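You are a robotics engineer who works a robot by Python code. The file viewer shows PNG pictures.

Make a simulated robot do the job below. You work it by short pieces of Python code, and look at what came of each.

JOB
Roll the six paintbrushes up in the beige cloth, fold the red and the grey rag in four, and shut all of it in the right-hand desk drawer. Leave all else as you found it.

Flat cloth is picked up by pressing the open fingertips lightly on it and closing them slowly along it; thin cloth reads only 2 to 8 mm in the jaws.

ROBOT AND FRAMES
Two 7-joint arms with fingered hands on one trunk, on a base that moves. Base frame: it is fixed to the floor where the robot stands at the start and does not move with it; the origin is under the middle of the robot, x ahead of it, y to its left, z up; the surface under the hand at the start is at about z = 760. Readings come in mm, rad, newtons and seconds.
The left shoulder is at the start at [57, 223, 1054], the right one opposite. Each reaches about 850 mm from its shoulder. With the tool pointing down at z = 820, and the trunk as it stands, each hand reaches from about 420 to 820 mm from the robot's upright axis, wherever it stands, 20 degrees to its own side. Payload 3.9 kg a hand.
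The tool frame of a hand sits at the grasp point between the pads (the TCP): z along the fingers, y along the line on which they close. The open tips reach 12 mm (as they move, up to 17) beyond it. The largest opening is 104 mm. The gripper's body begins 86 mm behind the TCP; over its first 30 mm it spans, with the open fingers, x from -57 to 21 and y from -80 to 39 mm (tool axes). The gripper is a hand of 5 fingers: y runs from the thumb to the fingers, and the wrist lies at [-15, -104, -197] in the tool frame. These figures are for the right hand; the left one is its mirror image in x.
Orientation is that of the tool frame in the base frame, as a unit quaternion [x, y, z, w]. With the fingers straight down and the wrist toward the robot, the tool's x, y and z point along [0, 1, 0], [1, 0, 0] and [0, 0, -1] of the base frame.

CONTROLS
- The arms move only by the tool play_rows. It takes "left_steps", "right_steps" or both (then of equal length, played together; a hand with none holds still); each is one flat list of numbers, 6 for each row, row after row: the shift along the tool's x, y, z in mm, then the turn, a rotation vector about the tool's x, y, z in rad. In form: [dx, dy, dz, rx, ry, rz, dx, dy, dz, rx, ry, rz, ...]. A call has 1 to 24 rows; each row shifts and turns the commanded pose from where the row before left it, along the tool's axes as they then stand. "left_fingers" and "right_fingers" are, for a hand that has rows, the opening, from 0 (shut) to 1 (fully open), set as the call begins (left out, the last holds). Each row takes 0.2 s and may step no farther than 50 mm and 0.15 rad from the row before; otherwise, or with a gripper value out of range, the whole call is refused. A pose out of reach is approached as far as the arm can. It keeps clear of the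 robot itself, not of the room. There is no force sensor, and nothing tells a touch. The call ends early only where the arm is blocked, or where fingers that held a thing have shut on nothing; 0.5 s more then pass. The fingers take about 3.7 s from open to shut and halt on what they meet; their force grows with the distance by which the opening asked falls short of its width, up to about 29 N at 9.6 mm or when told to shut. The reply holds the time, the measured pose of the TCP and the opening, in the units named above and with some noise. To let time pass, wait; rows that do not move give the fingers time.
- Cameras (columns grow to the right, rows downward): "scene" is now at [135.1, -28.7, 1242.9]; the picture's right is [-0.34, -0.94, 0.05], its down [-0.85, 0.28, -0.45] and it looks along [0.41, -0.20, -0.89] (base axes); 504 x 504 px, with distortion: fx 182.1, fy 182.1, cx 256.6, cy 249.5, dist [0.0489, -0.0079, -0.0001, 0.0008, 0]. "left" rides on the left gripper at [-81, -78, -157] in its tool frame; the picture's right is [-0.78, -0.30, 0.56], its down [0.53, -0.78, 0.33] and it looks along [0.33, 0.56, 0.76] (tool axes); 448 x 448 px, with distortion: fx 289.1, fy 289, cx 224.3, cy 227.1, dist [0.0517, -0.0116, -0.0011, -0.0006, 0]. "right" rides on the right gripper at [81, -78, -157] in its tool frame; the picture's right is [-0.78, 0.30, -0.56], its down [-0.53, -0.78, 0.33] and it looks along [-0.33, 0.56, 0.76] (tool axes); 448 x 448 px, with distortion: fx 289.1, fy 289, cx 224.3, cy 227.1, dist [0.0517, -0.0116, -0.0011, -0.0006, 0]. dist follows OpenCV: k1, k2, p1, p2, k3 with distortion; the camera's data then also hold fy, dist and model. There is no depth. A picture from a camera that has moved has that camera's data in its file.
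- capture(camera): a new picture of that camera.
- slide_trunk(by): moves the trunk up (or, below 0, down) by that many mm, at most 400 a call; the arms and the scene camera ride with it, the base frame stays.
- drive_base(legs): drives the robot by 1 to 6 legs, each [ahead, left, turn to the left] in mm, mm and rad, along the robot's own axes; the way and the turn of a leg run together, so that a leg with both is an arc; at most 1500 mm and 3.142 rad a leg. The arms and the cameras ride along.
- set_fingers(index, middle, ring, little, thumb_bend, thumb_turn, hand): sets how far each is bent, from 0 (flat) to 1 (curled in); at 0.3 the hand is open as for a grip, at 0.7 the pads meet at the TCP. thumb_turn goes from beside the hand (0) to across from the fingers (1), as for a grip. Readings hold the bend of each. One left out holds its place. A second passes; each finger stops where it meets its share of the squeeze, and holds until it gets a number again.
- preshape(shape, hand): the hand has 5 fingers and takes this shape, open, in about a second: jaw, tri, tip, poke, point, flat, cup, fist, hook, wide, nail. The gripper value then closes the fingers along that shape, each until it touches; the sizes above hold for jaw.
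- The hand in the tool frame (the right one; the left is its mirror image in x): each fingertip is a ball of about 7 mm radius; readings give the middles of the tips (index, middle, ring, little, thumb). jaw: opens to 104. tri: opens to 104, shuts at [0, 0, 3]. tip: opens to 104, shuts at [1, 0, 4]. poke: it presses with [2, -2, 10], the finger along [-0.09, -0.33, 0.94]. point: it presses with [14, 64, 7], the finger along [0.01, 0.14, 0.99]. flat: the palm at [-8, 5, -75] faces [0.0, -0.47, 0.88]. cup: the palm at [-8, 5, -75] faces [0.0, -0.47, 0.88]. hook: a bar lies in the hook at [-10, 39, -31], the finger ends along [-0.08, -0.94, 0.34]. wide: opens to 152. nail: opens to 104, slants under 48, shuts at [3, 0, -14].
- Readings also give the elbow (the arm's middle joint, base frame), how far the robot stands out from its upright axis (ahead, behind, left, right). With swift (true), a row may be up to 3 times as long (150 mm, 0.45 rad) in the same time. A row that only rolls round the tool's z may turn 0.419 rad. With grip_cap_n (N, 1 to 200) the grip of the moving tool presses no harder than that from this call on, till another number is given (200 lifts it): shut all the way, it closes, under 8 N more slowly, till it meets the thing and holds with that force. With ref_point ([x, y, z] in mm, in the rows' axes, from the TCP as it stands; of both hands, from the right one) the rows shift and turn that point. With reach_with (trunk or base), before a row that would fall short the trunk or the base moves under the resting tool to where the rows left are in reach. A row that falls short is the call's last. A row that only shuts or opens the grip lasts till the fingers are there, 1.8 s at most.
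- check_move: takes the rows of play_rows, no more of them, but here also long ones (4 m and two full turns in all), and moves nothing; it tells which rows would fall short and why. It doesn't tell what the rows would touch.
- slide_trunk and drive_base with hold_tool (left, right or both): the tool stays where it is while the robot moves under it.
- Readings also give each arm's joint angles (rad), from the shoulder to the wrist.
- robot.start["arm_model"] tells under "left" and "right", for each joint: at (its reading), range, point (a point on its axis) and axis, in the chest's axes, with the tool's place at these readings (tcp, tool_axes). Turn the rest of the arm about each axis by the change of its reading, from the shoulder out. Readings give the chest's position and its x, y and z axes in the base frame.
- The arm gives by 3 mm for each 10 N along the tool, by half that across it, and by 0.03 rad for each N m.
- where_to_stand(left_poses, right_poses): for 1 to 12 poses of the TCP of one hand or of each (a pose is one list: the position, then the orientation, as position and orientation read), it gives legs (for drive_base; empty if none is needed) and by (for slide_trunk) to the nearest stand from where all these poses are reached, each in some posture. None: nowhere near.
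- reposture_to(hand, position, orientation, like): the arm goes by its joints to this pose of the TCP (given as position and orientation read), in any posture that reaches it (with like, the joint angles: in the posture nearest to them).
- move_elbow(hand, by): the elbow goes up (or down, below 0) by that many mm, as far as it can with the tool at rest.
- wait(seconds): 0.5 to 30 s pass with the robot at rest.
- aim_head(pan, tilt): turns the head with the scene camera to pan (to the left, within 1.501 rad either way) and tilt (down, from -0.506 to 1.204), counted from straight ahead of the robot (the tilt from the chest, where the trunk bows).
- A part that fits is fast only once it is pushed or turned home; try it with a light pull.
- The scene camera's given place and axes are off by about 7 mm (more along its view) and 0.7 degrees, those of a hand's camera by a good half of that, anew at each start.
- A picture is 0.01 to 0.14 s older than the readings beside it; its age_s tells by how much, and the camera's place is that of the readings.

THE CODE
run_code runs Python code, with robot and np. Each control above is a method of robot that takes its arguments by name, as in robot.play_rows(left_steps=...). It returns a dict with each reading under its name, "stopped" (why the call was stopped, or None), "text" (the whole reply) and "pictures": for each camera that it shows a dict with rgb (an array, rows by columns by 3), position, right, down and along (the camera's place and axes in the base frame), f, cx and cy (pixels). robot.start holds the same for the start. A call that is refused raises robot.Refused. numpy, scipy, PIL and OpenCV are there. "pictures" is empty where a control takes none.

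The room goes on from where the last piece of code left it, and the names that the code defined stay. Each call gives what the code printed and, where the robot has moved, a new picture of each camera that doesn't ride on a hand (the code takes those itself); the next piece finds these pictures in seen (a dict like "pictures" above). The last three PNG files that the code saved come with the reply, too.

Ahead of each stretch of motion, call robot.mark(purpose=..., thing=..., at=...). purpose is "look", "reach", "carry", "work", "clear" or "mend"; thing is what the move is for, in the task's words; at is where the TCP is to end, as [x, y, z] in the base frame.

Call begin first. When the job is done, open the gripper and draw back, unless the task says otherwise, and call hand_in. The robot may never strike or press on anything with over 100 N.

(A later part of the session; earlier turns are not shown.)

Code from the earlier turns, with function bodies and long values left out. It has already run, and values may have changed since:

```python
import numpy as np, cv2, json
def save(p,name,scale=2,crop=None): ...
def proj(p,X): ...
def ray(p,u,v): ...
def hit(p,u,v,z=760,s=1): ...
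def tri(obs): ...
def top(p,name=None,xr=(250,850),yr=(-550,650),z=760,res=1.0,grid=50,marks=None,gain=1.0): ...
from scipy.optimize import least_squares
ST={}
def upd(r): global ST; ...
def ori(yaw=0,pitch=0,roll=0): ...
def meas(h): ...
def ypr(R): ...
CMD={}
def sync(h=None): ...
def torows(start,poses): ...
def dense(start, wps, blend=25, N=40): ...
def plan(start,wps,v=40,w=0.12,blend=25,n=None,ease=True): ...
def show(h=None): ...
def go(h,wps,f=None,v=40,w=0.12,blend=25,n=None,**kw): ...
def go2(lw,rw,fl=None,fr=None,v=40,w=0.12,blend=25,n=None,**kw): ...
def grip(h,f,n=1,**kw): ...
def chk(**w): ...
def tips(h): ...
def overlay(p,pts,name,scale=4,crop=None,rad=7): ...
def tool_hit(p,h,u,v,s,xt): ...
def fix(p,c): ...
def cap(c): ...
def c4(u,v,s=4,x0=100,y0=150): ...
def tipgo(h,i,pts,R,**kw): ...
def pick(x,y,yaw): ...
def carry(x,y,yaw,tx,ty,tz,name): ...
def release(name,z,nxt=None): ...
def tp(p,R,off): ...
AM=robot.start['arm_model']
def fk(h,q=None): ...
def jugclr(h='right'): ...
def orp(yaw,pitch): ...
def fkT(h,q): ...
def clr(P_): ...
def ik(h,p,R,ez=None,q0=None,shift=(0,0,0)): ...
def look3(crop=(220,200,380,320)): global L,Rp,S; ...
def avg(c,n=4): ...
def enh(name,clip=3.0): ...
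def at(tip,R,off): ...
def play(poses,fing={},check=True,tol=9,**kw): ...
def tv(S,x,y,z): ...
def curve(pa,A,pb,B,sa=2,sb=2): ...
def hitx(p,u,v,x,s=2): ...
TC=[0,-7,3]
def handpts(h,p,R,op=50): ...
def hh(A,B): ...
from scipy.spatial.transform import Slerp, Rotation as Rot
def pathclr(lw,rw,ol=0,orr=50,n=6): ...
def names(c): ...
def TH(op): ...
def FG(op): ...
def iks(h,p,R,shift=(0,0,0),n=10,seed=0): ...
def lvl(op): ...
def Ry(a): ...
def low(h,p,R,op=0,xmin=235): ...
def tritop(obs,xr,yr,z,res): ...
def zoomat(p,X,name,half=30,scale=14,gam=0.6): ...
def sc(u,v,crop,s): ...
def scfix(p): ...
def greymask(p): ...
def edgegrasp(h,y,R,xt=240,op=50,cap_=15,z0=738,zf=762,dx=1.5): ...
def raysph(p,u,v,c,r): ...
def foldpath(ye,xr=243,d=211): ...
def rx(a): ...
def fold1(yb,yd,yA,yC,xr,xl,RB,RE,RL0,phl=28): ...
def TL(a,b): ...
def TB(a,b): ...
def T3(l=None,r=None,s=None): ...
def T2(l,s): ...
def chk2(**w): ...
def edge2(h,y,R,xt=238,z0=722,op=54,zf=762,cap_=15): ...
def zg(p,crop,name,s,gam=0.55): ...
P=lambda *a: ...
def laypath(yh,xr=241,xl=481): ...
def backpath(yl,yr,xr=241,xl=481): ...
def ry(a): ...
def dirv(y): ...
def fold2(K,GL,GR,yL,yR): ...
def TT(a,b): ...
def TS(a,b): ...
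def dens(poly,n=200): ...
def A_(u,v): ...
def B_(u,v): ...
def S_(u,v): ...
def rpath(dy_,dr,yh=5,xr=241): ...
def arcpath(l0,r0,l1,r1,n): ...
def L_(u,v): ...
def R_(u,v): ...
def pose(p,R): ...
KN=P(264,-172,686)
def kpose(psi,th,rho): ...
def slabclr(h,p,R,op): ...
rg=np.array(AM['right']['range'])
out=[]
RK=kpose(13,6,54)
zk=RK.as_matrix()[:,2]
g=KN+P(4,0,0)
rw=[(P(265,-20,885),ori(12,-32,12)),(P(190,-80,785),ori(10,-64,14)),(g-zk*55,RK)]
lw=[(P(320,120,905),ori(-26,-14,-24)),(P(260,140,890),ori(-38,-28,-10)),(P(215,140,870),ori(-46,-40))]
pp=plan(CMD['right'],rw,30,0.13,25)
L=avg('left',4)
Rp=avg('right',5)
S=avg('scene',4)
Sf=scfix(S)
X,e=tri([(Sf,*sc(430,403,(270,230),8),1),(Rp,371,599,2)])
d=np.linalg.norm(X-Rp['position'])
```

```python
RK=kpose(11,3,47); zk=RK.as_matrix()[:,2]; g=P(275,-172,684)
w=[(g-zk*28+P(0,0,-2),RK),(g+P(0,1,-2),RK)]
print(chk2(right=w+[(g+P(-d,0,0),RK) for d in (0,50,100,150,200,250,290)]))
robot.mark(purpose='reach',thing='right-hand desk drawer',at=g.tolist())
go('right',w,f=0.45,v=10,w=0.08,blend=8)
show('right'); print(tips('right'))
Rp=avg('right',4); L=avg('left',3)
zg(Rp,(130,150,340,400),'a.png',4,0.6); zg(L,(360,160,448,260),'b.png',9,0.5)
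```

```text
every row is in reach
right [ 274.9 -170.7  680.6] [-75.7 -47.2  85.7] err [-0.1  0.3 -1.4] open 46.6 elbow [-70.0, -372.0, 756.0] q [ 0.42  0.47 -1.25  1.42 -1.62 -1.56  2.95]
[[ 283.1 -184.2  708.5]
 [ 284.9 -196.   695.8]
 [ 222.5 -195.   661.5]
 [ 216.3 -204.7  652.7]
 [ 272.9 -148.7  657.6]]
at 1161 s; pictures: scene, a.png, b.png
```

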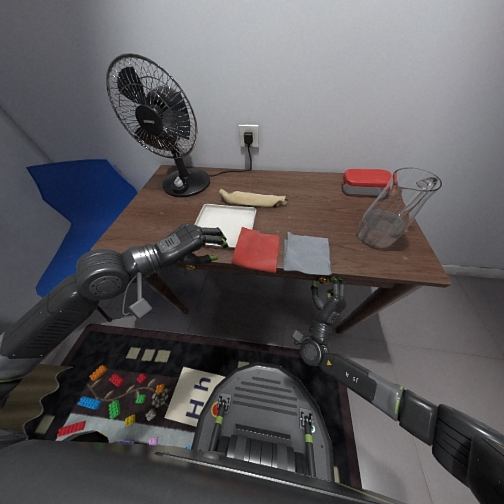

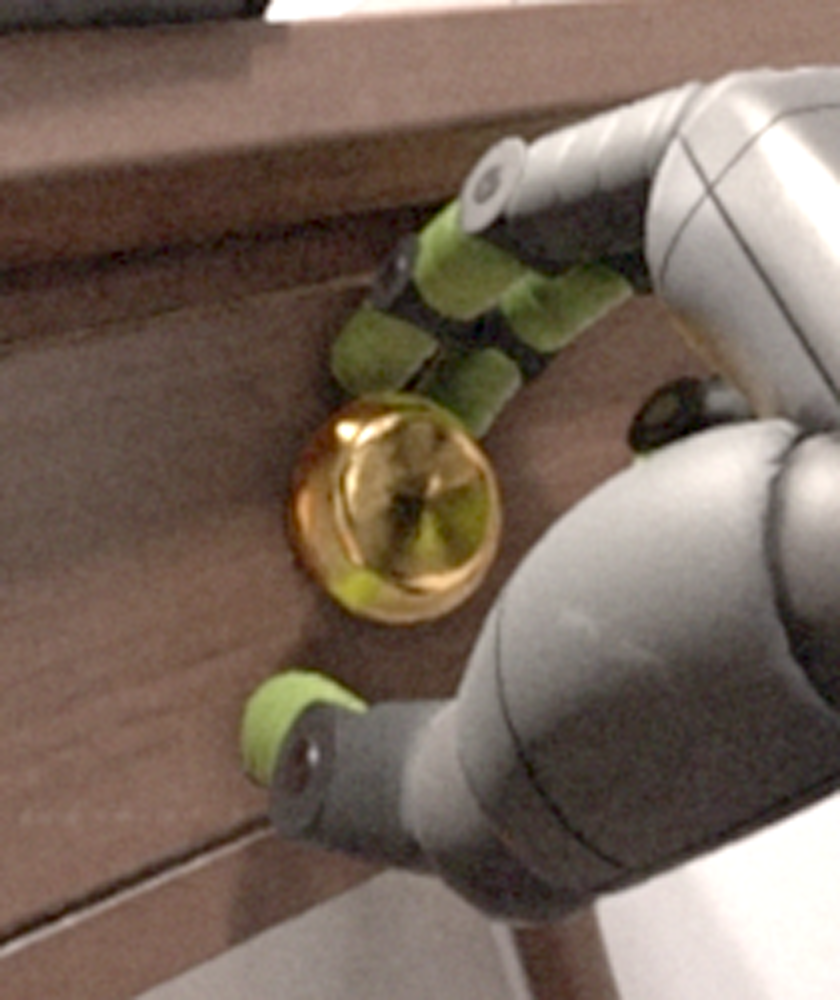

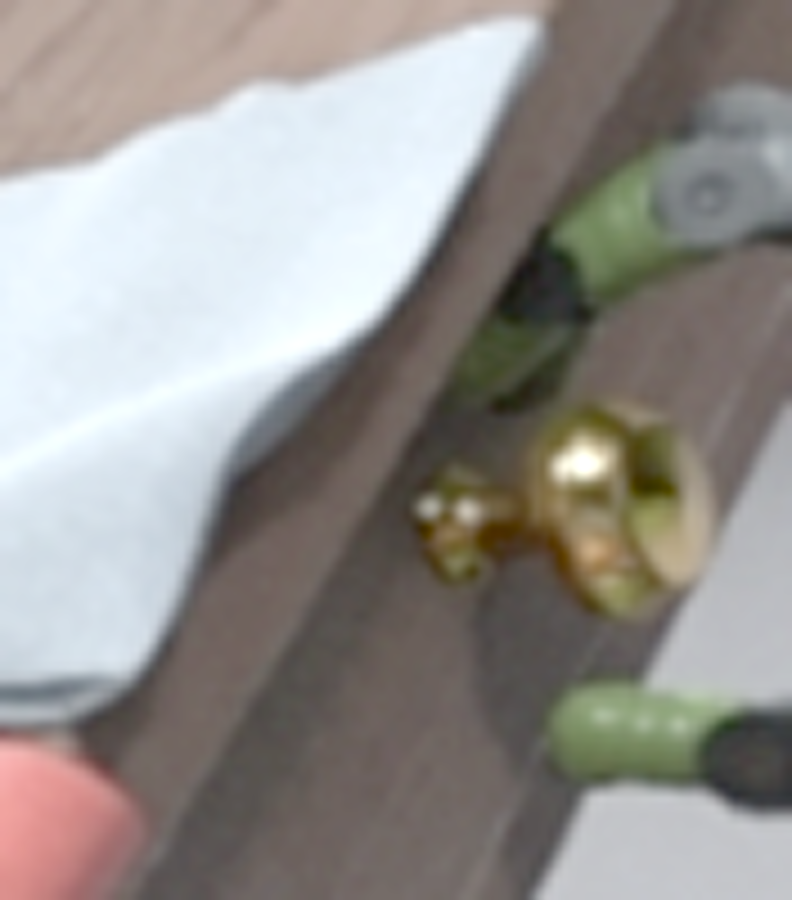

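```python
g=P(275,-172.5,685)
play({'right':[(g+P(0,.7,-1.5),RK)]+[(g,RK)]*5},{'right':0},grip_cap_n=22)
sync('right'); show('right'); print(tips('right'))
g=CMD['right'][0].copy(); RKm=CMD['right'][1]
robot.mark(purpose='work',thing='right-hand desk drawer',at=(g+P(-260,0,0)).tolist())
go('right',[(g+P(-40,0,0),RKm)],v=8)
show('right'); print(tips('right'))
Rp=avg('right',4); L=avg('left',3)
zg(Rp,(0,100,448,448),'a.png',2,0.6); zg(L,(300,140,448,400),'b.png',4,0.5)
```

```text
right [ 276.3 -171.   683.9] [-75.5 -47.1  85.4] err [0. 0. 0.] open 19.5 elbow [-70.0, -374.0, 757.0] q [ 0.42  0.48 -1.24  1.44 -1.62 -1.55  2.94]
[[ 281.6 -174.3  700.1]
 [ 282.5 -184.5  686.8]
 [ 222.4 -196.3  664.8]
 [ 216.7 -203.7  657.3]
 [ 275.5 -156.9  668.9]]
right [ 237.5 -171.6  684. ] [-75.7 -47.1  85.5] err [ 1.2 -0.6  0.1] open 16.0 elbow [-92.0, -384.0, 757.0] q [ 0.34  0.51 -1.26  1.51 -1.66 -1.61  2.91]
[[ 242.8 -172.9  698.7]
 [ 243.1 -185.4  687.4]
 [ 175.3 -198.8  667. ]
 [ 171.1 -208.9  659. ]
 [ 236.6 -158.5  670.4]]
at 1165 s; pictures: scene, a.png, b.png
```

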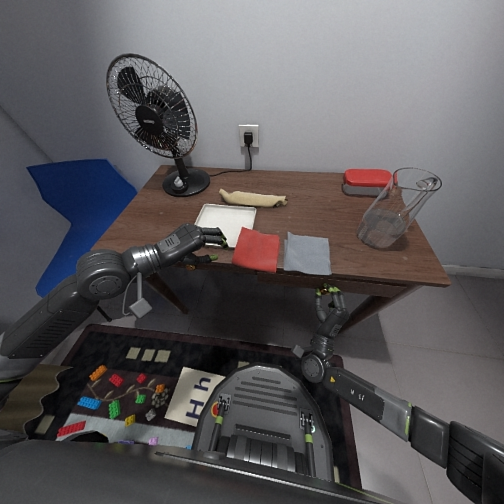

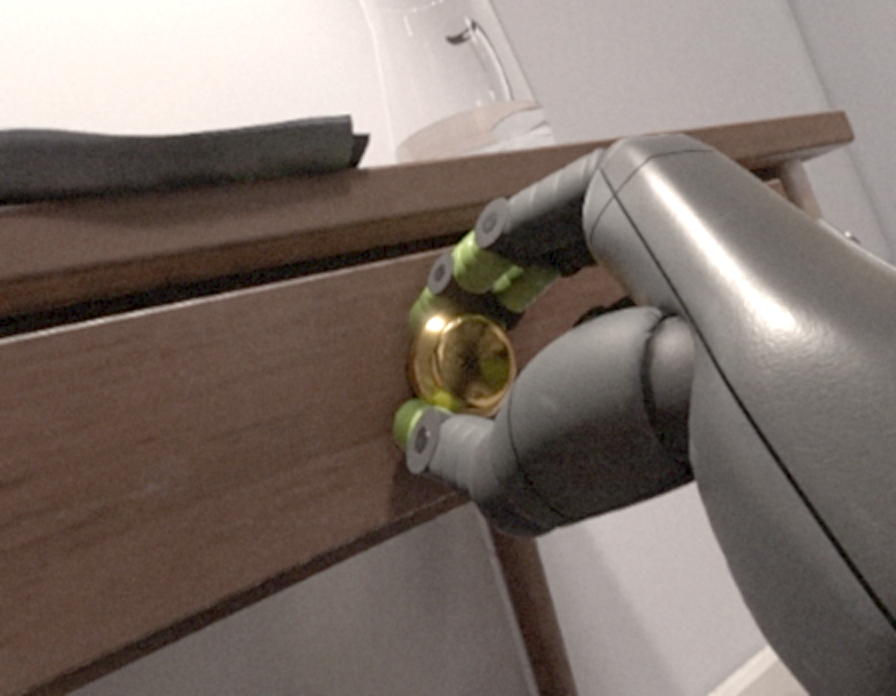

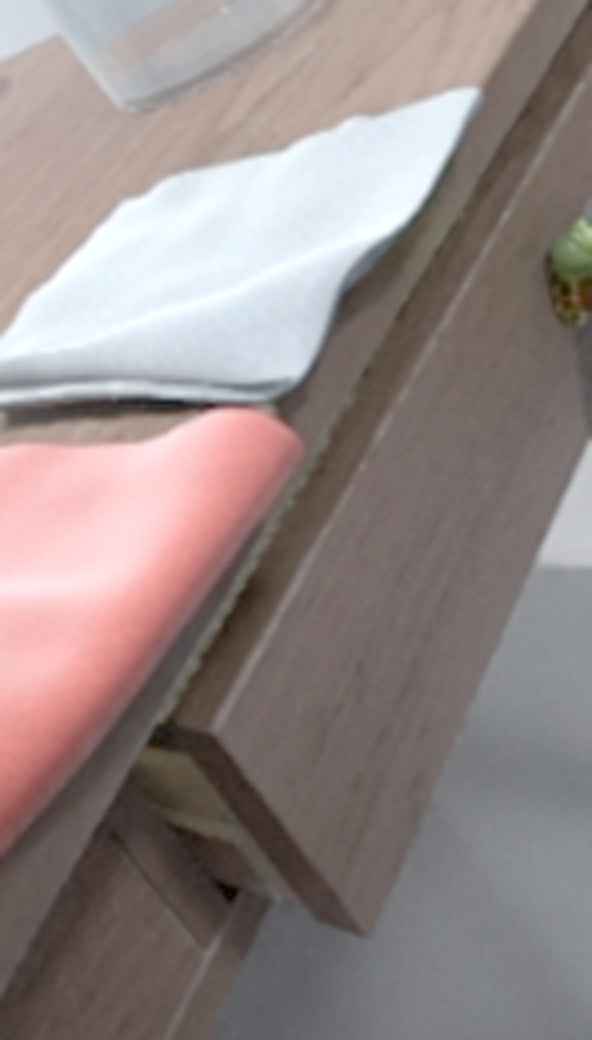

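```python
def pullto(d,v):
    go('right',[(g+P(-d,-0.012*d,0),RKm)],v=v)
    e=meas('right')[0]-CMD['right'][0]; print(d,e.round(1),ST['right_opening']); return e
e=pullto(175,16)
S=avg('scene',3); save(S,'c.png',5,(230,220,430,380))
L=avg('left',2); save(L,'a.png',2)
```

```text
175 [ 0.7  0.6 -0.2] 15.8
at 1167 s; pictures: scene, c.png, a.png
```

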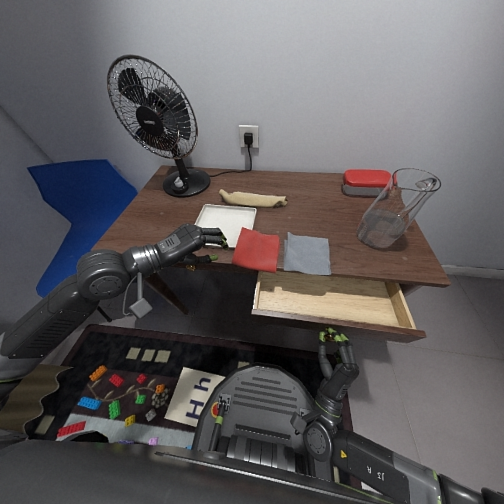

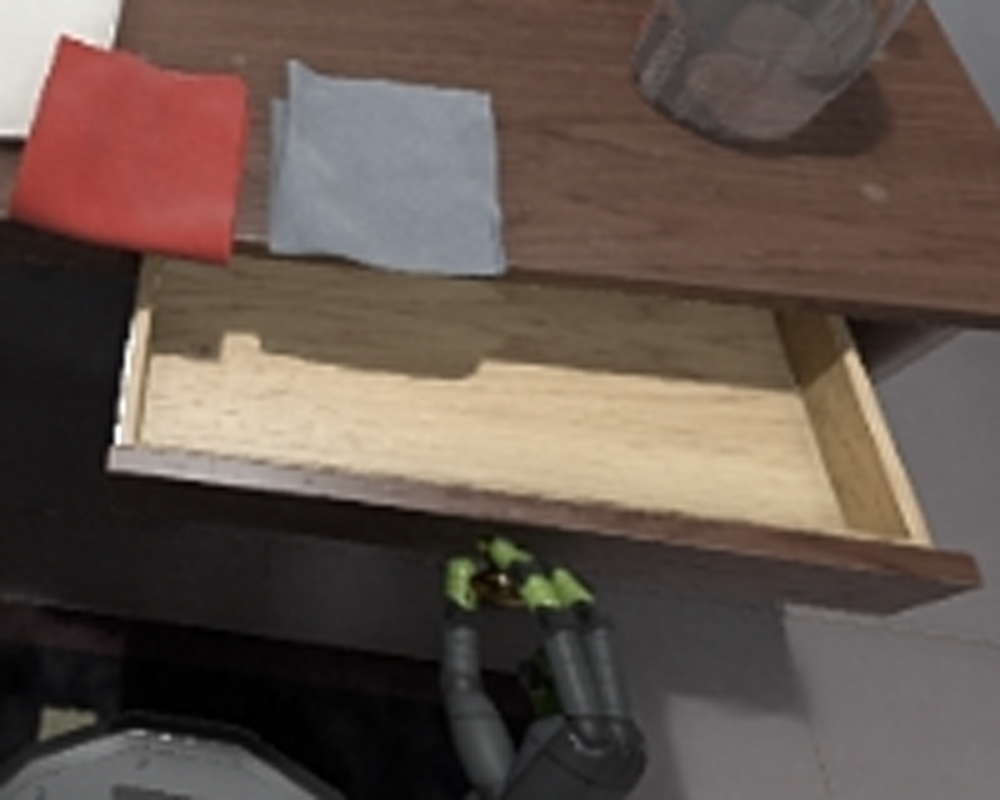

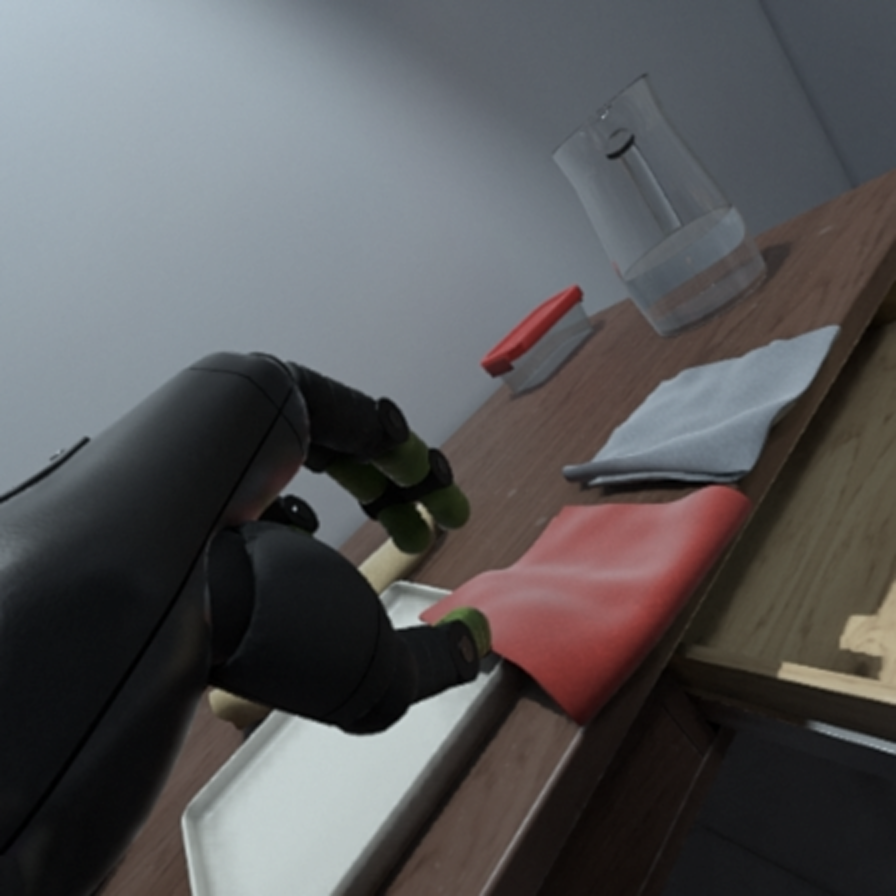

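```python
for d in (215,245,265,283,300):
    e=pullto(d,9)
    if e[0]>2.2 or abs(ST['right_opening']-16)>3: break
show('right')
S=avg('scene',4); save(S,'c.png',4,(220,220,480,420))
Rp=avg('right',3); zg(Rp,(0,0,448,448),'b.png',2,0.7)
```

```text
215 [-0.1 -0.2 -0.8] 15.4
245 [ 0.7  0.4 -0.3] 15.0
265 [ 0.6  0.4 -0.1] 14.9
283 [ 1.2  0.1 -0.2] 14.7
300 [0.3 0.2 0.4] 14.7
right [ -23.4 -174.4  684.3] [-75.8 -47.   85.5] err [0.3 0.2 0.4] open 14.7 elbow [-248.0, -401.0, 778.0] q [-0.2   0.57 -1.31  1.64 -2.1  -1.93  2.87]
at 1173 s; pictures: scene, c.png, b.png
```

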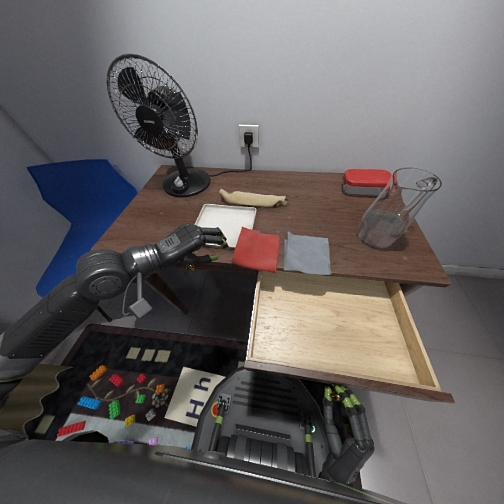

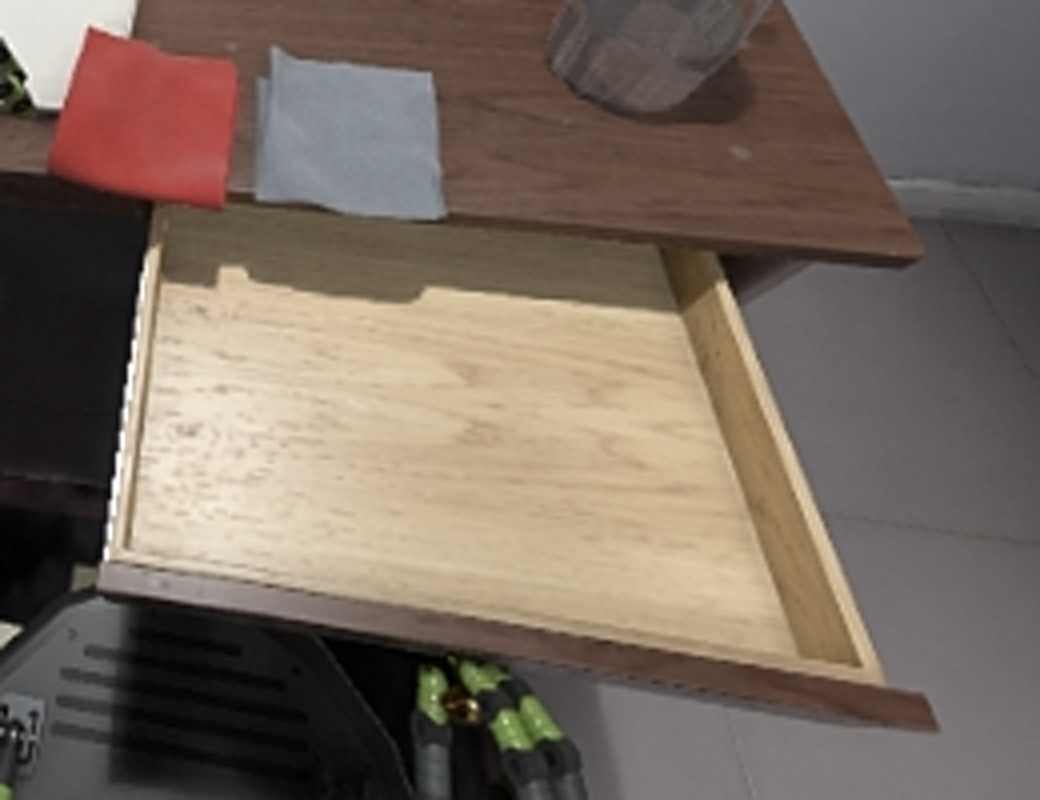

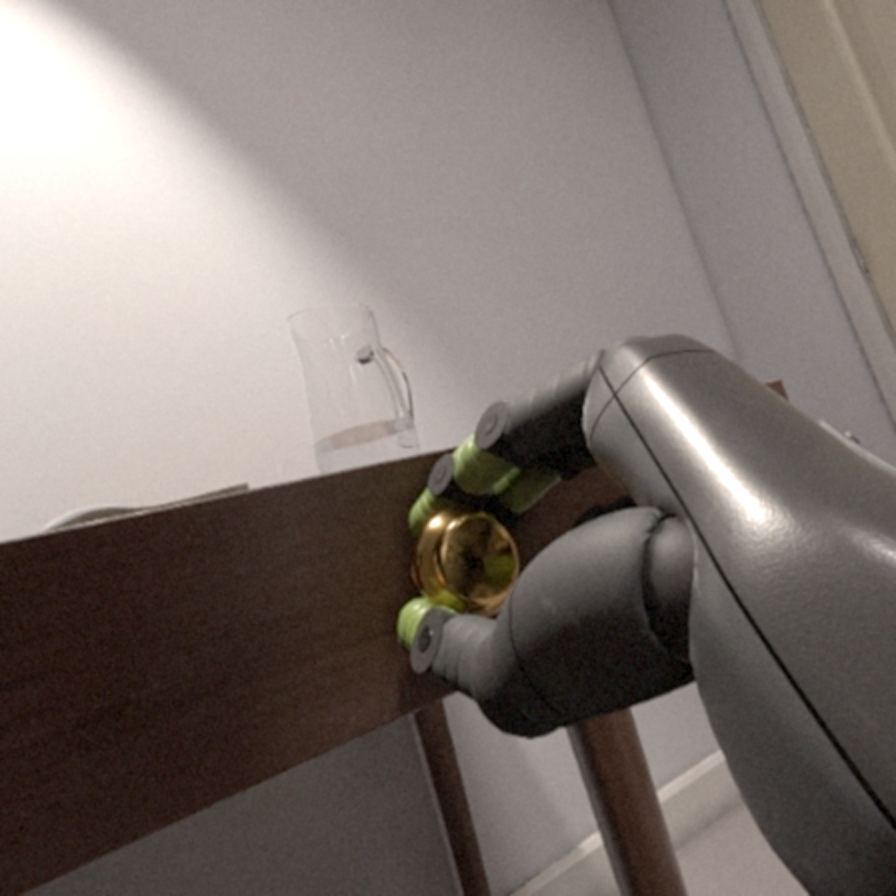

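```python
Sf=scfix(S); c=(220,220)
for z in (725,715,708):
    print(z,{n:hit(Sf,*sc(u,v,c,4),z).round().tolist()[:2] for n,(u,v) in dict(FLo=(98,590),FLi=(100,562),FRo=(938,730),FRi=(922,692),inL=(130,548),inR=(862,665),wRfar=(703,250),wLfar=(166,208),outR=(886,684),outL=(113,560)).items()})
for z in (670,660,650,640):
    print(z,hit(Sf,*sc(795,657,c,4),z).round(),hit(Sf,*sc(657,245,c,4),z).round())
L=avg('left',3); save(L,'a.png',2)
print(hit(Sf,*sc(462,706,c,4),684).round())
```

```text
725 {'FLo': [-14.0, 39.0], 'FLi': [0.0, 40.0], 'FRo': [-1.0, -401.0], 'FRi': [14.0, -401.0], 'inL': [10.0, 23.0], 'inR': [21.0, -376.0], 'wRfar': [267.0, -372.0], 'wLfar': [246.0, 31.0], 'outR': [15.0, -384.0], 'outL': [2.0, 33.0]}
715 {'FLo': [-13.0, 40.0], 'FLi': [1.0, 41.0], 'FRo': [-0.0, -409.0], 'FRi': [15.0, -408.0], 'inL': [11.0, 24.0], 'inR': [22.0, -383.0], 'wRfar': [273.0, -379.0], 'wLfar': [252.0, 31.0], 'outR': [16.0, -392.0], 'outL': [3.0, 33.0]}
708 {'FLo': [-13.0, 40.0], 'FLi': [2.0, 42.0], 'FRo': [0.0, -414.0], 'FRi': [16.0, -414.0], 'inL': [12.0, 24.0], 'inR': [23.0, -388.0], 'wRfar': [277.0, -384.0], 'wLfar': [256.0, 32.0], 'outR': [17.0, -397.0], 'outL': [4.0, 34.0]}
670 [  25. -379.  670.] [ 300. -377.  670.]
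660 [  27. -385.  660.] [ 305. -383.  660.]
650 [  28. -392.  650.] [ 311. -389.  650.]
640 [  29. -398.  640.] [ 317. -396.  640.]
[ -32. -177.  684.]
at 1173 s; pictures: a.png
```

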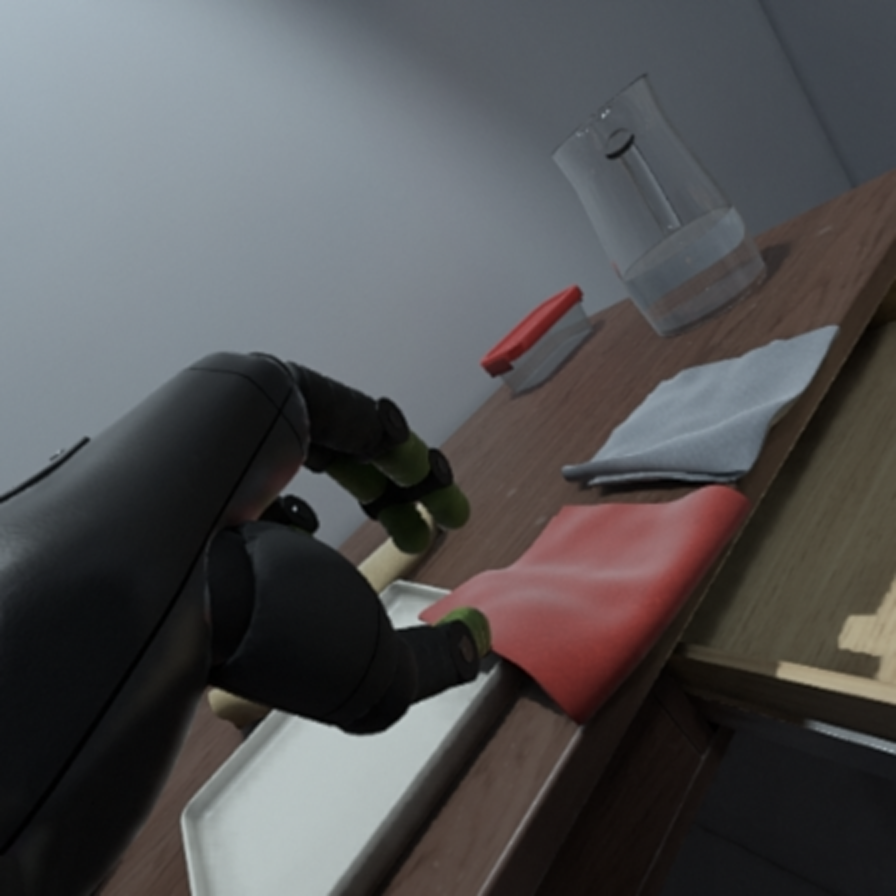

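```python
p,Rr=CMD['right']; zk=Rr.as_matrix()[:,2]
print(chk2(right=[(p-zk*36,Rr)]))
robot.mark(purpose='clear',thing='right-hand desk drawer',at=(p-zk*36+P(0,0,150)).tolist())
grip('right',0.5,n=1)
go('right',[(p-zk*36,Rr)],v=14)
show('right'); print(tips('right'))
r=upd(robot.slide_trunk(by=150)); sync(); show()
print(ST['chest position'],ST['chest axes'],ST['robot x, y, heading'],ST['trunk travel left (down, up)'])
L=avg('left',3); Rp=avg('right',3); S=avg('scene',4); Sf=scfix(S)
save(L,'a.png',2); save(Rp,'b.png',2); save(S,'c.png',4,(200,220,460,420))
```

```text
every row is in reach
right [ -59.9 -181.7  685. ] [-75.7 -47.1  85.7] err [-0.9 -0.2 -0.9] open 52.2 elbow [-273.0, -401.0, 790.0] q [-0.3   0.57 -1.27  1.61 -2.17 -1.97  2.91]
[[ -51.4 -196.   714.8]
 [ -49.8 -209.7  703. ]
 [-112.1 -206.1  666.2]
 [-117.8 -215.2  657.2]
 [ -63.7 -159.   659.9]]
left [ 214.1  139.5 1021.2] [-45.9 -40.1  -0.2] err [0. 0. 0.] open 26.2 elbow [-145.0, 494.0, 1058.0] q [ 0.21  1.1  -0.38  2.24  1.2  -0.39 -0.08]
right [ -59.8 -181.5  834.5] [-75.8 -47.4  85.8] err [0. 0. 0.] open 52.2 elbow [-290.1, -401.0, 938.0] q [-0.35  0.57 -1.28  1.6  -2.09 -1.92  2.92]
[-234.1, -16.7, 1212.9] [[0.9998, 0.0006, -0.0174], [-0.0006, 1.0, -0.0008], [0.0174, 0.0008, 0.9998]] [-207.3, -17.2, 0.002] [-322.0, 70.0]
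at 1179 s; pictures: scene, a.png, b.png, c.png
```

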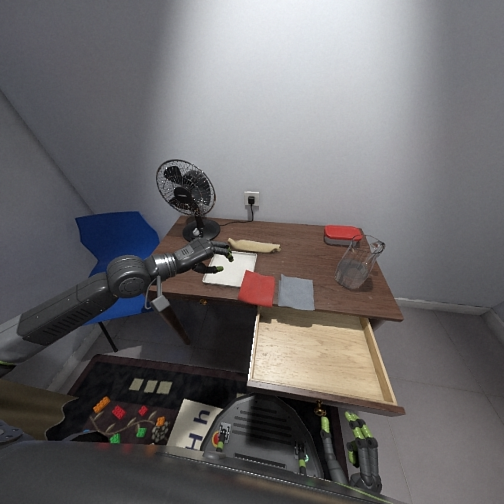

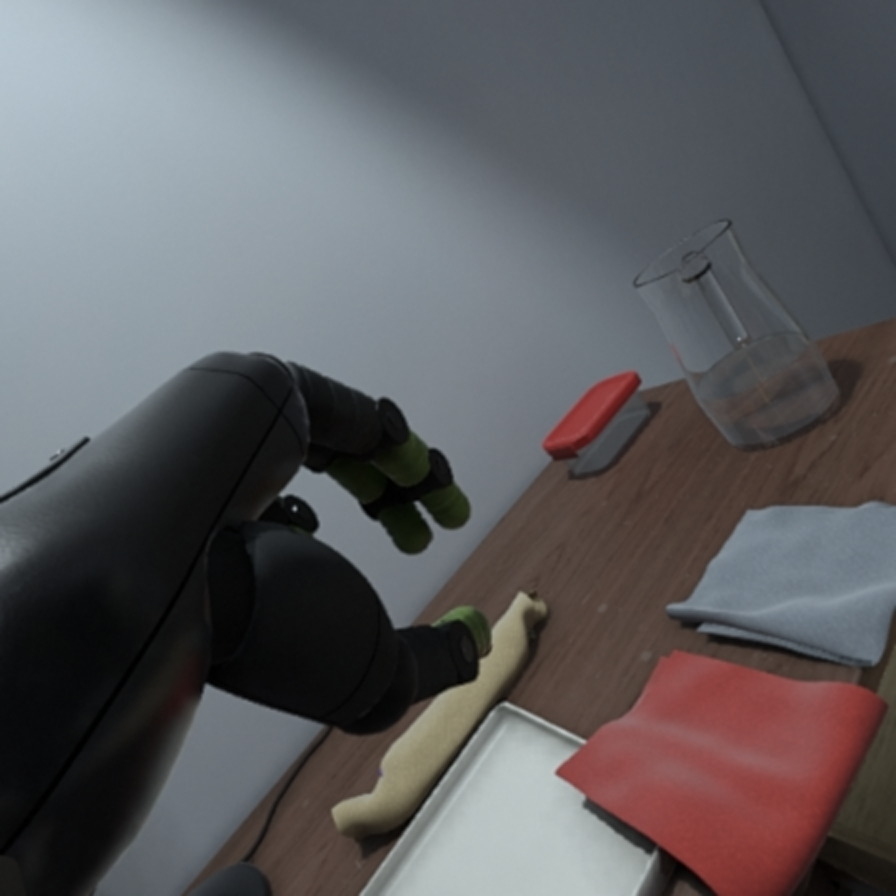

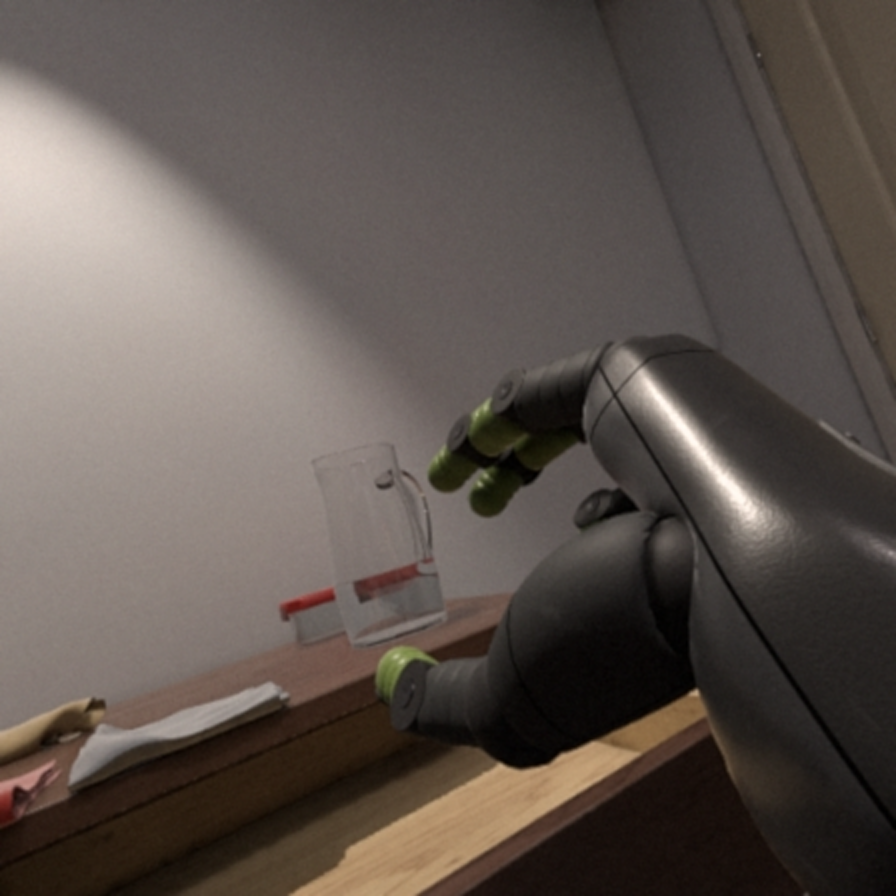

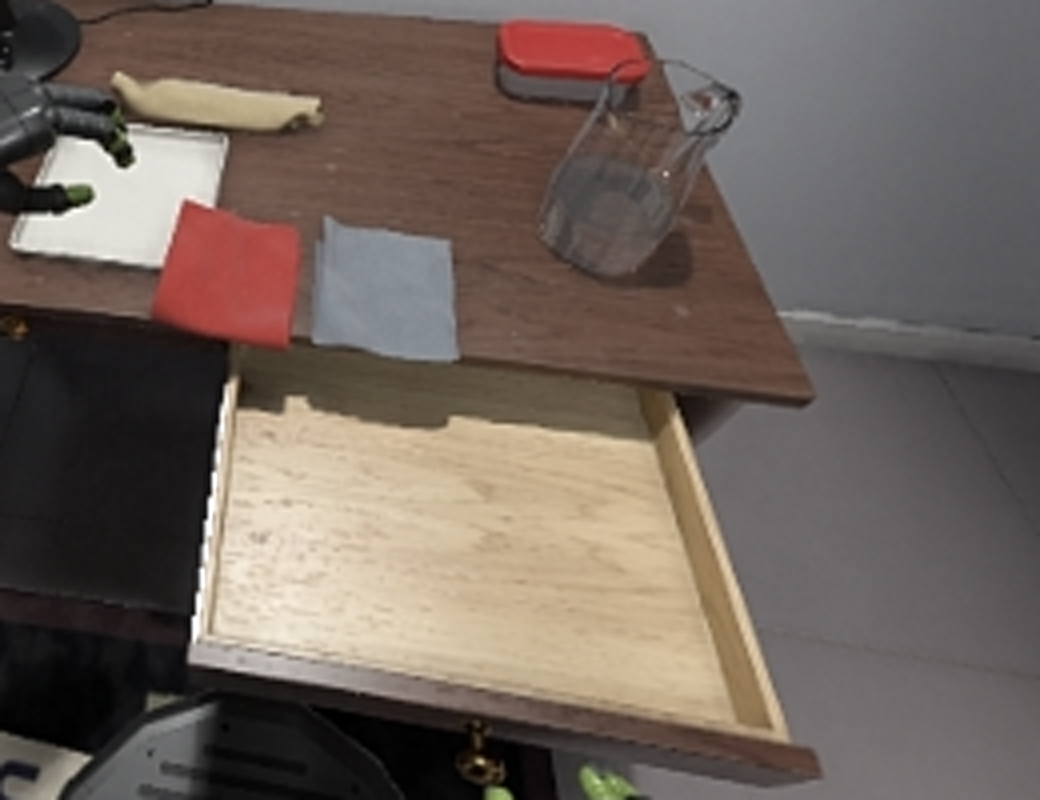

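```python
def drawclr(h,p,R,op=0):
    A=handpts(h,p,R,op); c=A[:,:3]; best=1e9
    for lo,hi in [((-6,-402,646),(16,50,726)),((10,-390,646),(28,38,716)),((10,26,646),(300,48,716)),((10,-395,646),(300,-376,716)),((10,-390,640),(300,40,660)),((250,-480,738),(795,630,760))]:
        d=np.linalg.norm(np.maximum(np.maximum(np.array(lo)-c,c-np.array(hi)),0),axis=1)-A[:,3]; best=min(best,d.min())
    return round(float(best),1)
HL=ori(-32,-50); HR=ori(22,-50); OP=56
pre_l=at([222,104,800],HL,FG(OP)); pre_r=at([218,-3,800],HR,FG(OP))
lw=[(P(205,140,930),ori(-40,-44)),(P(195,130,840),ori(-35,-48)),pre_l]
rw=[(P(30,-150,850),kpose(14,14,62)),(P(130,-70,830),kpose(19,30,80)),pre_r]
def carry(K,GL,GR,yL,yR,half=None):
    return ([at([x,yL+dy,z],ry(t)*GL,TC) for x,dy,z,t in K],[at([x,yR+dy,z],ry(t)*GR,TC) for x,dy,z,t in K])
KC=[(241,0,763,0),(225,0,800,4),(205,-15,860,12),(205,-70,880,16),(215,-108,850,16),(222,-112,795,14),(195,-112,765,18),(160,-112,725,28),(130,-112,685,40)]
cl,cr_=carry(KC,HL,HR,92,2)
print(chk2(left=lw+cl,right=rw+cr_)); print(pathclr(lw,rw,OP,OP)); print(min(pathclr(lw+cl,rw+cr_,0,0)[-40:]))
print([drawclr('left',*w) for w in [pre_l]+cl],[drawclr('right',*w) for w in rw+cr_])
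print(min(drawclr('right',p,R,OP) for p,R in plan(CMD['right'],rw,30,0.13,25)))
```

```text
every row is in reach
[401, 374, 347, 320, 295, 267, 239, 211, 184, 159, 144, 129, 115, 99, 83]
46
[27.4, 2.5, 40.2, 100.8, 118.8, 87.7, 33.1, 24.4, 14.1, -2.5] [90.2, 82.3, 35.9, 2.5, 40.2, 102.3, 120.4, 89.1, 34.5, 28.1, 40.8, 14.1]
38.9
at 1179 s; pictures: scene
```

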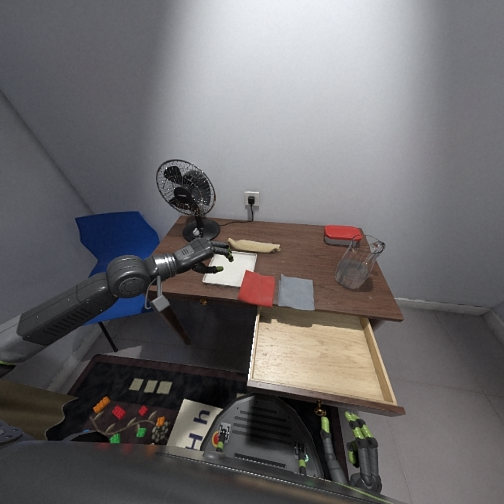

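```python
robot.mark(purpose='reach',thing='red rag',at=at([241,2,763],HR,TC)[0].tolist())
go2(lw,rw,0.55,0.55,v=30,w=0.13)
show(); print(tips('left'),tips('right'))
L=avg('left',4); Rp=avg('right',5); S=avg('scene',4); Sf=scfix(S)
zg(L,(120,150,448,448),'a.png',3,0.6); zg(Rp,(0,150,330,448),'b.png',3,0.6); save(S,'c.png',9,(215,255,325,345))
```

```text
left [201.9 118.  775.9] [-32.  -49.8   0.1] err [1.3 0.7 0.5] open 55.0 elbow [-202.0, 401.0, 944.0] q [-0.08  0.68 -0.66  1.69  0.72  0.32 -0.22]
right [195.  -13.5 776.5] [ 21.5 -50.2   0.5] err [ 0.3 -1.1  1.1] open 56.3 elbow [-140.0, -364.0, 908.0] q [ 0.17  0.44 -1.15  1.67 -1.45 -0.73  1.88]
[[219.4  96.5 799.3]
 [228.9 112.1 801.2]
 [174.8 164.3 807. ]
 [176.3 176.2 809.8]
 [184.5 128.9 746.2]] [[215.9   4.3 801.6]
 [222.5 -12.6 801.3]
 [161.5 -54.1 806.6]
 [160.1 -67.7 809.7]
 [175.3 -22.  746.2]]
at 1183 s; pictures: scene, a.png, b.png, c.png
```

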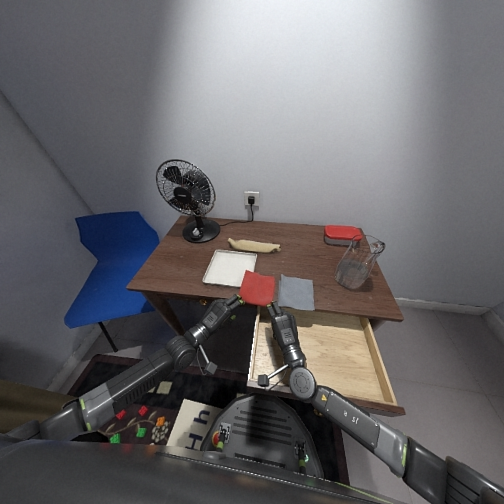

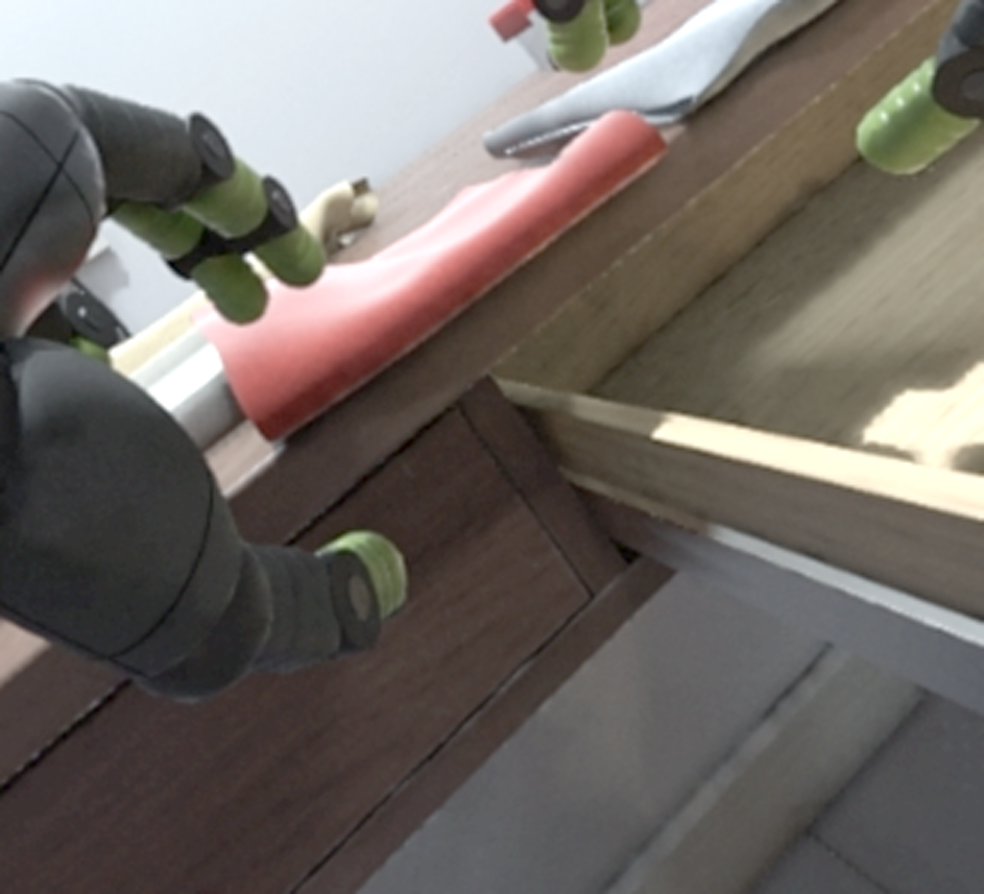

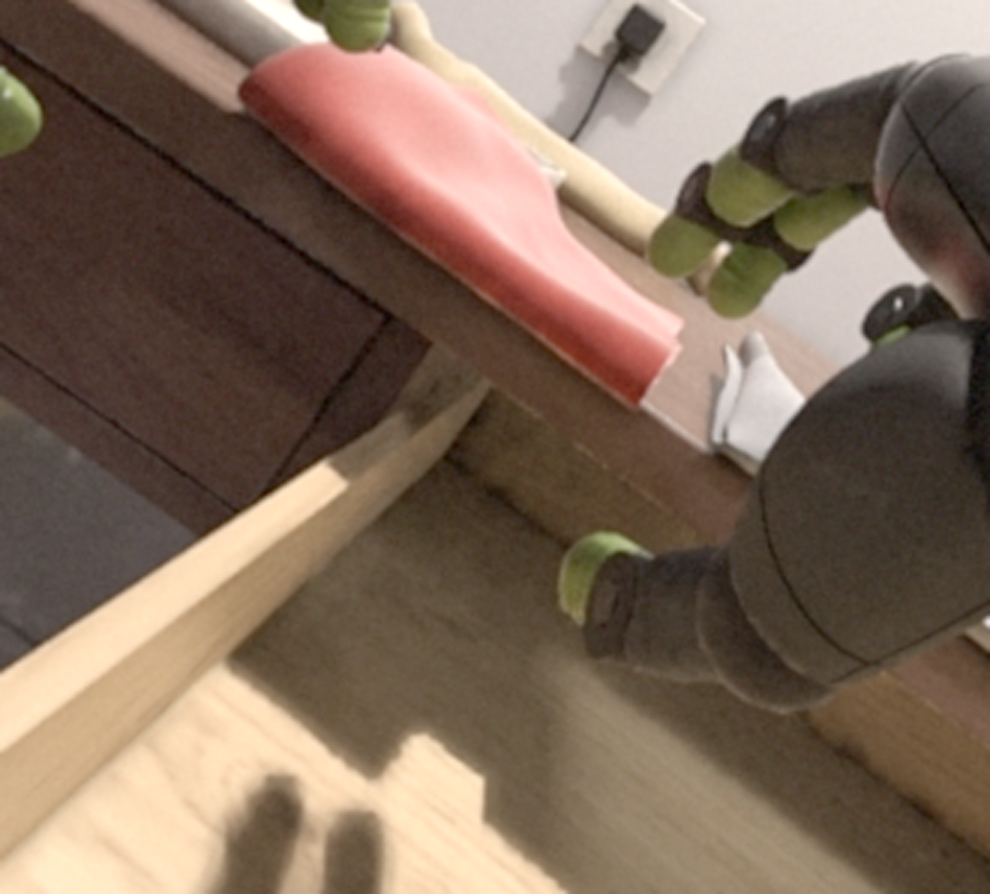

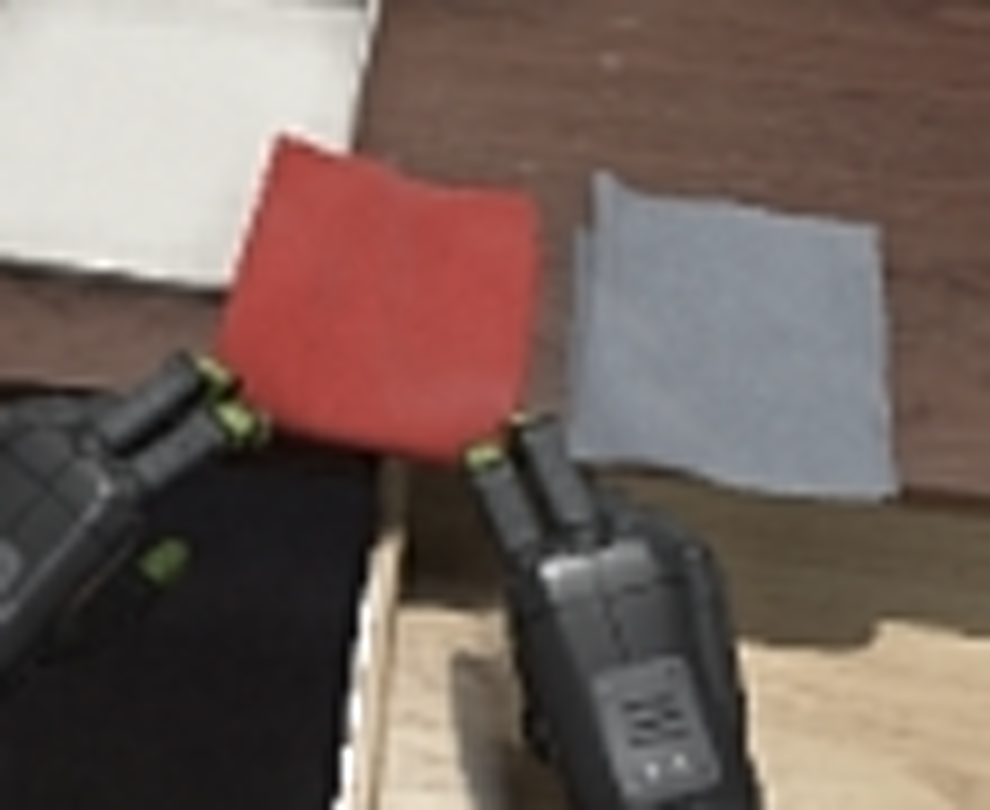

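```python
def L_(u,v): return (L,*sc(u,v,(120,150),3),1)
def R_(u,v): return (Rp,*sc(u,v,(0,150),3),1)
for n,ob in dict(foldL=[L_(268,438),R_(240,100)],foldR=[L_(667,148),R_(638,405)],foldRtop=[L_(622,110),R_(680,345)],shadowwall=[L_(660,428),R_(338,468)],grayc=[L_(697,103),R_(718,447)],grayfar=[L_(485,142),R_(752,335)],frame=[L_(462,402),R_(388,320)],frameb=[L_(592,595),R_(255,508)]).items():
    X,e=tri(ob); print(n,X.round(),np.round(e,1))
# floor / back wall line
for z in (650,655,660,665,670):
    print(z,hit(L,*sc(590,392,(120,150),3),z).round(),hit(L,*sc(850,165,(120,150),3),z).round(),hit(Rp,*sc(445,455,(0,150),3),z).round(),hit(Rp,*sc(565,548,(0,150),3),z).round(),hit(Rp,*sc(228,658,(0,150),3),z).round())
for z in (757,760): print([hit(Rp,*sc(u,v,(0,150),3),z).round().tolist() for u,v in [(240,112),(120,45),(705,450),(650,410)]],[hit(L,*sc(u,v,(120,150),3),z).round().tolist() for u,v in [(275,452),(232,492)]])
```

```text
foldL [238. 127. 767.] [0.1 0.1]
foldR [230.  -8. 764.] [1.1 1.1]
foldRtop [238.  -8. 781.] [2.6 2.6]
shadowwall [223.  45. 709.] [0.3 0.3]
grayc [242. -33. 766.] [0.5 0.5]
grayfar [385. -37. 780.] [0.8 0.8]
frame [278.  70. 728.] [0.2 0.2]
frameb [283.  72. 651.] [0. 0.]
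650 [404. -15. 650.] [ 408. -208.  650.] [403.  44. 650.] [399. -26. 650.] [227.  40. 650.]
655 [392. -10. 655.] [ 397. -198.  655.] [391.  43. 655.] [388. -25. 655.] [220.  39. 655.]
660 [380.  -6. 660.] [ 385. -188.  660.] [380.  42. 660.] [377. -24. 660.] [214.  38. 660.]
665 [369.  -1. 665.] [ 373. -178.  665.] [368.  40. 665.] [365. -24. 665.] [208.  36. 665.]
670 [357.   3. 670.] [ 361. -167.  670.] [357.  39. 670.] [354. -23. 670.] [201.  35. 670.]
[[269.0, 142.0, 757.0], [251.0, 171.0, 757.0], [268.0, -34.0, 757.0], [268.0, -14.0, 757.0]] [[266.0, 127.0, 757.0], [261.0, 143.0, 757.0]]
[[257.0, 135.0, 760.0], [240.0, 163.0, 760.0], [256.0, -32.0, 760.0], [256.0, -13.0, 760.0]] [[253.0, 127.0, 760.0], [249.0, 142.0, 760.0]]
at 1183 s; pictures: none, as the robot has not moved
```

```python
FLp=P(253,98,773); FRp=P(253,10,772.5)
lw=[at([261,98,797],HL,FG(OP)),at([263,98,775],HL,FG(OP)),at(FLp,HL,FG(OP))]
rw=[at([253,10,797],HR,FG(OP)),at([256,10,775],HR,FG(OP)),at(FRp,HR,FG(OP))]
print([drawclr('left',*w,OP) for w in lw],[drawclr('right',*w,OP) for w in rw],min(pathclr(lw,rw,OP,OP)))
robot.mark(purpose='reach',thing='red rag',at=at(FRp,HR,FG(5))[0].tolist())
go2(lw,rw,v=8,blend=4)
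show(); print(tips('left'),tips('right'))
L=avg('left',3); Rp=avg('right',4); S=avg('scene',4); Sf=scfix(S)
zg(L,(120,150,448,448),'a.png',3,0.6); zg(Rp,(0,150,330,448),'b.png',3,0.6); save(S,'c.png',9,(215,255,325,345))
```

```text
[20.5, 8.3, 6.3] [30.3, 8.3, 5.8] 64
left [233.6 112.1 749. ] [-32.  -49.9   0. ] err [2.  0.8 0.6] open 55.2 elbow [-166.0, 386.0, 935.0] q [ 0.06  0.63 -0.77  1.51  0.68  0.39 -0.14]
right [ 2.302e+02 -1.000e-01  7.492e+02] [ 21.5 -50.2   0.5] err [ 0.5 -0.7  1.3] open 56.3 elbow [-112.0, -337.0, 904.0] q [ 0.25  0.35 -1.18  1.46 -1.52 -0.71  2.02]
[[251.   90.6 772.5]
 [260.6 106.2 774.3]
 [206.5 158.4 780. ]
 [208.  170.3 782.7]
 [216.3 122.9 719.3]] [[251.1  17.7 774.3]
 [257.7   0.8 774. ]
 [196.7 -40.7 779.3]
 [195.3 -54.3 782.4]
 [210.5  -8.6 718.9]]
at 1185 s; pictures: scene, a.png, b.png, c.png
```

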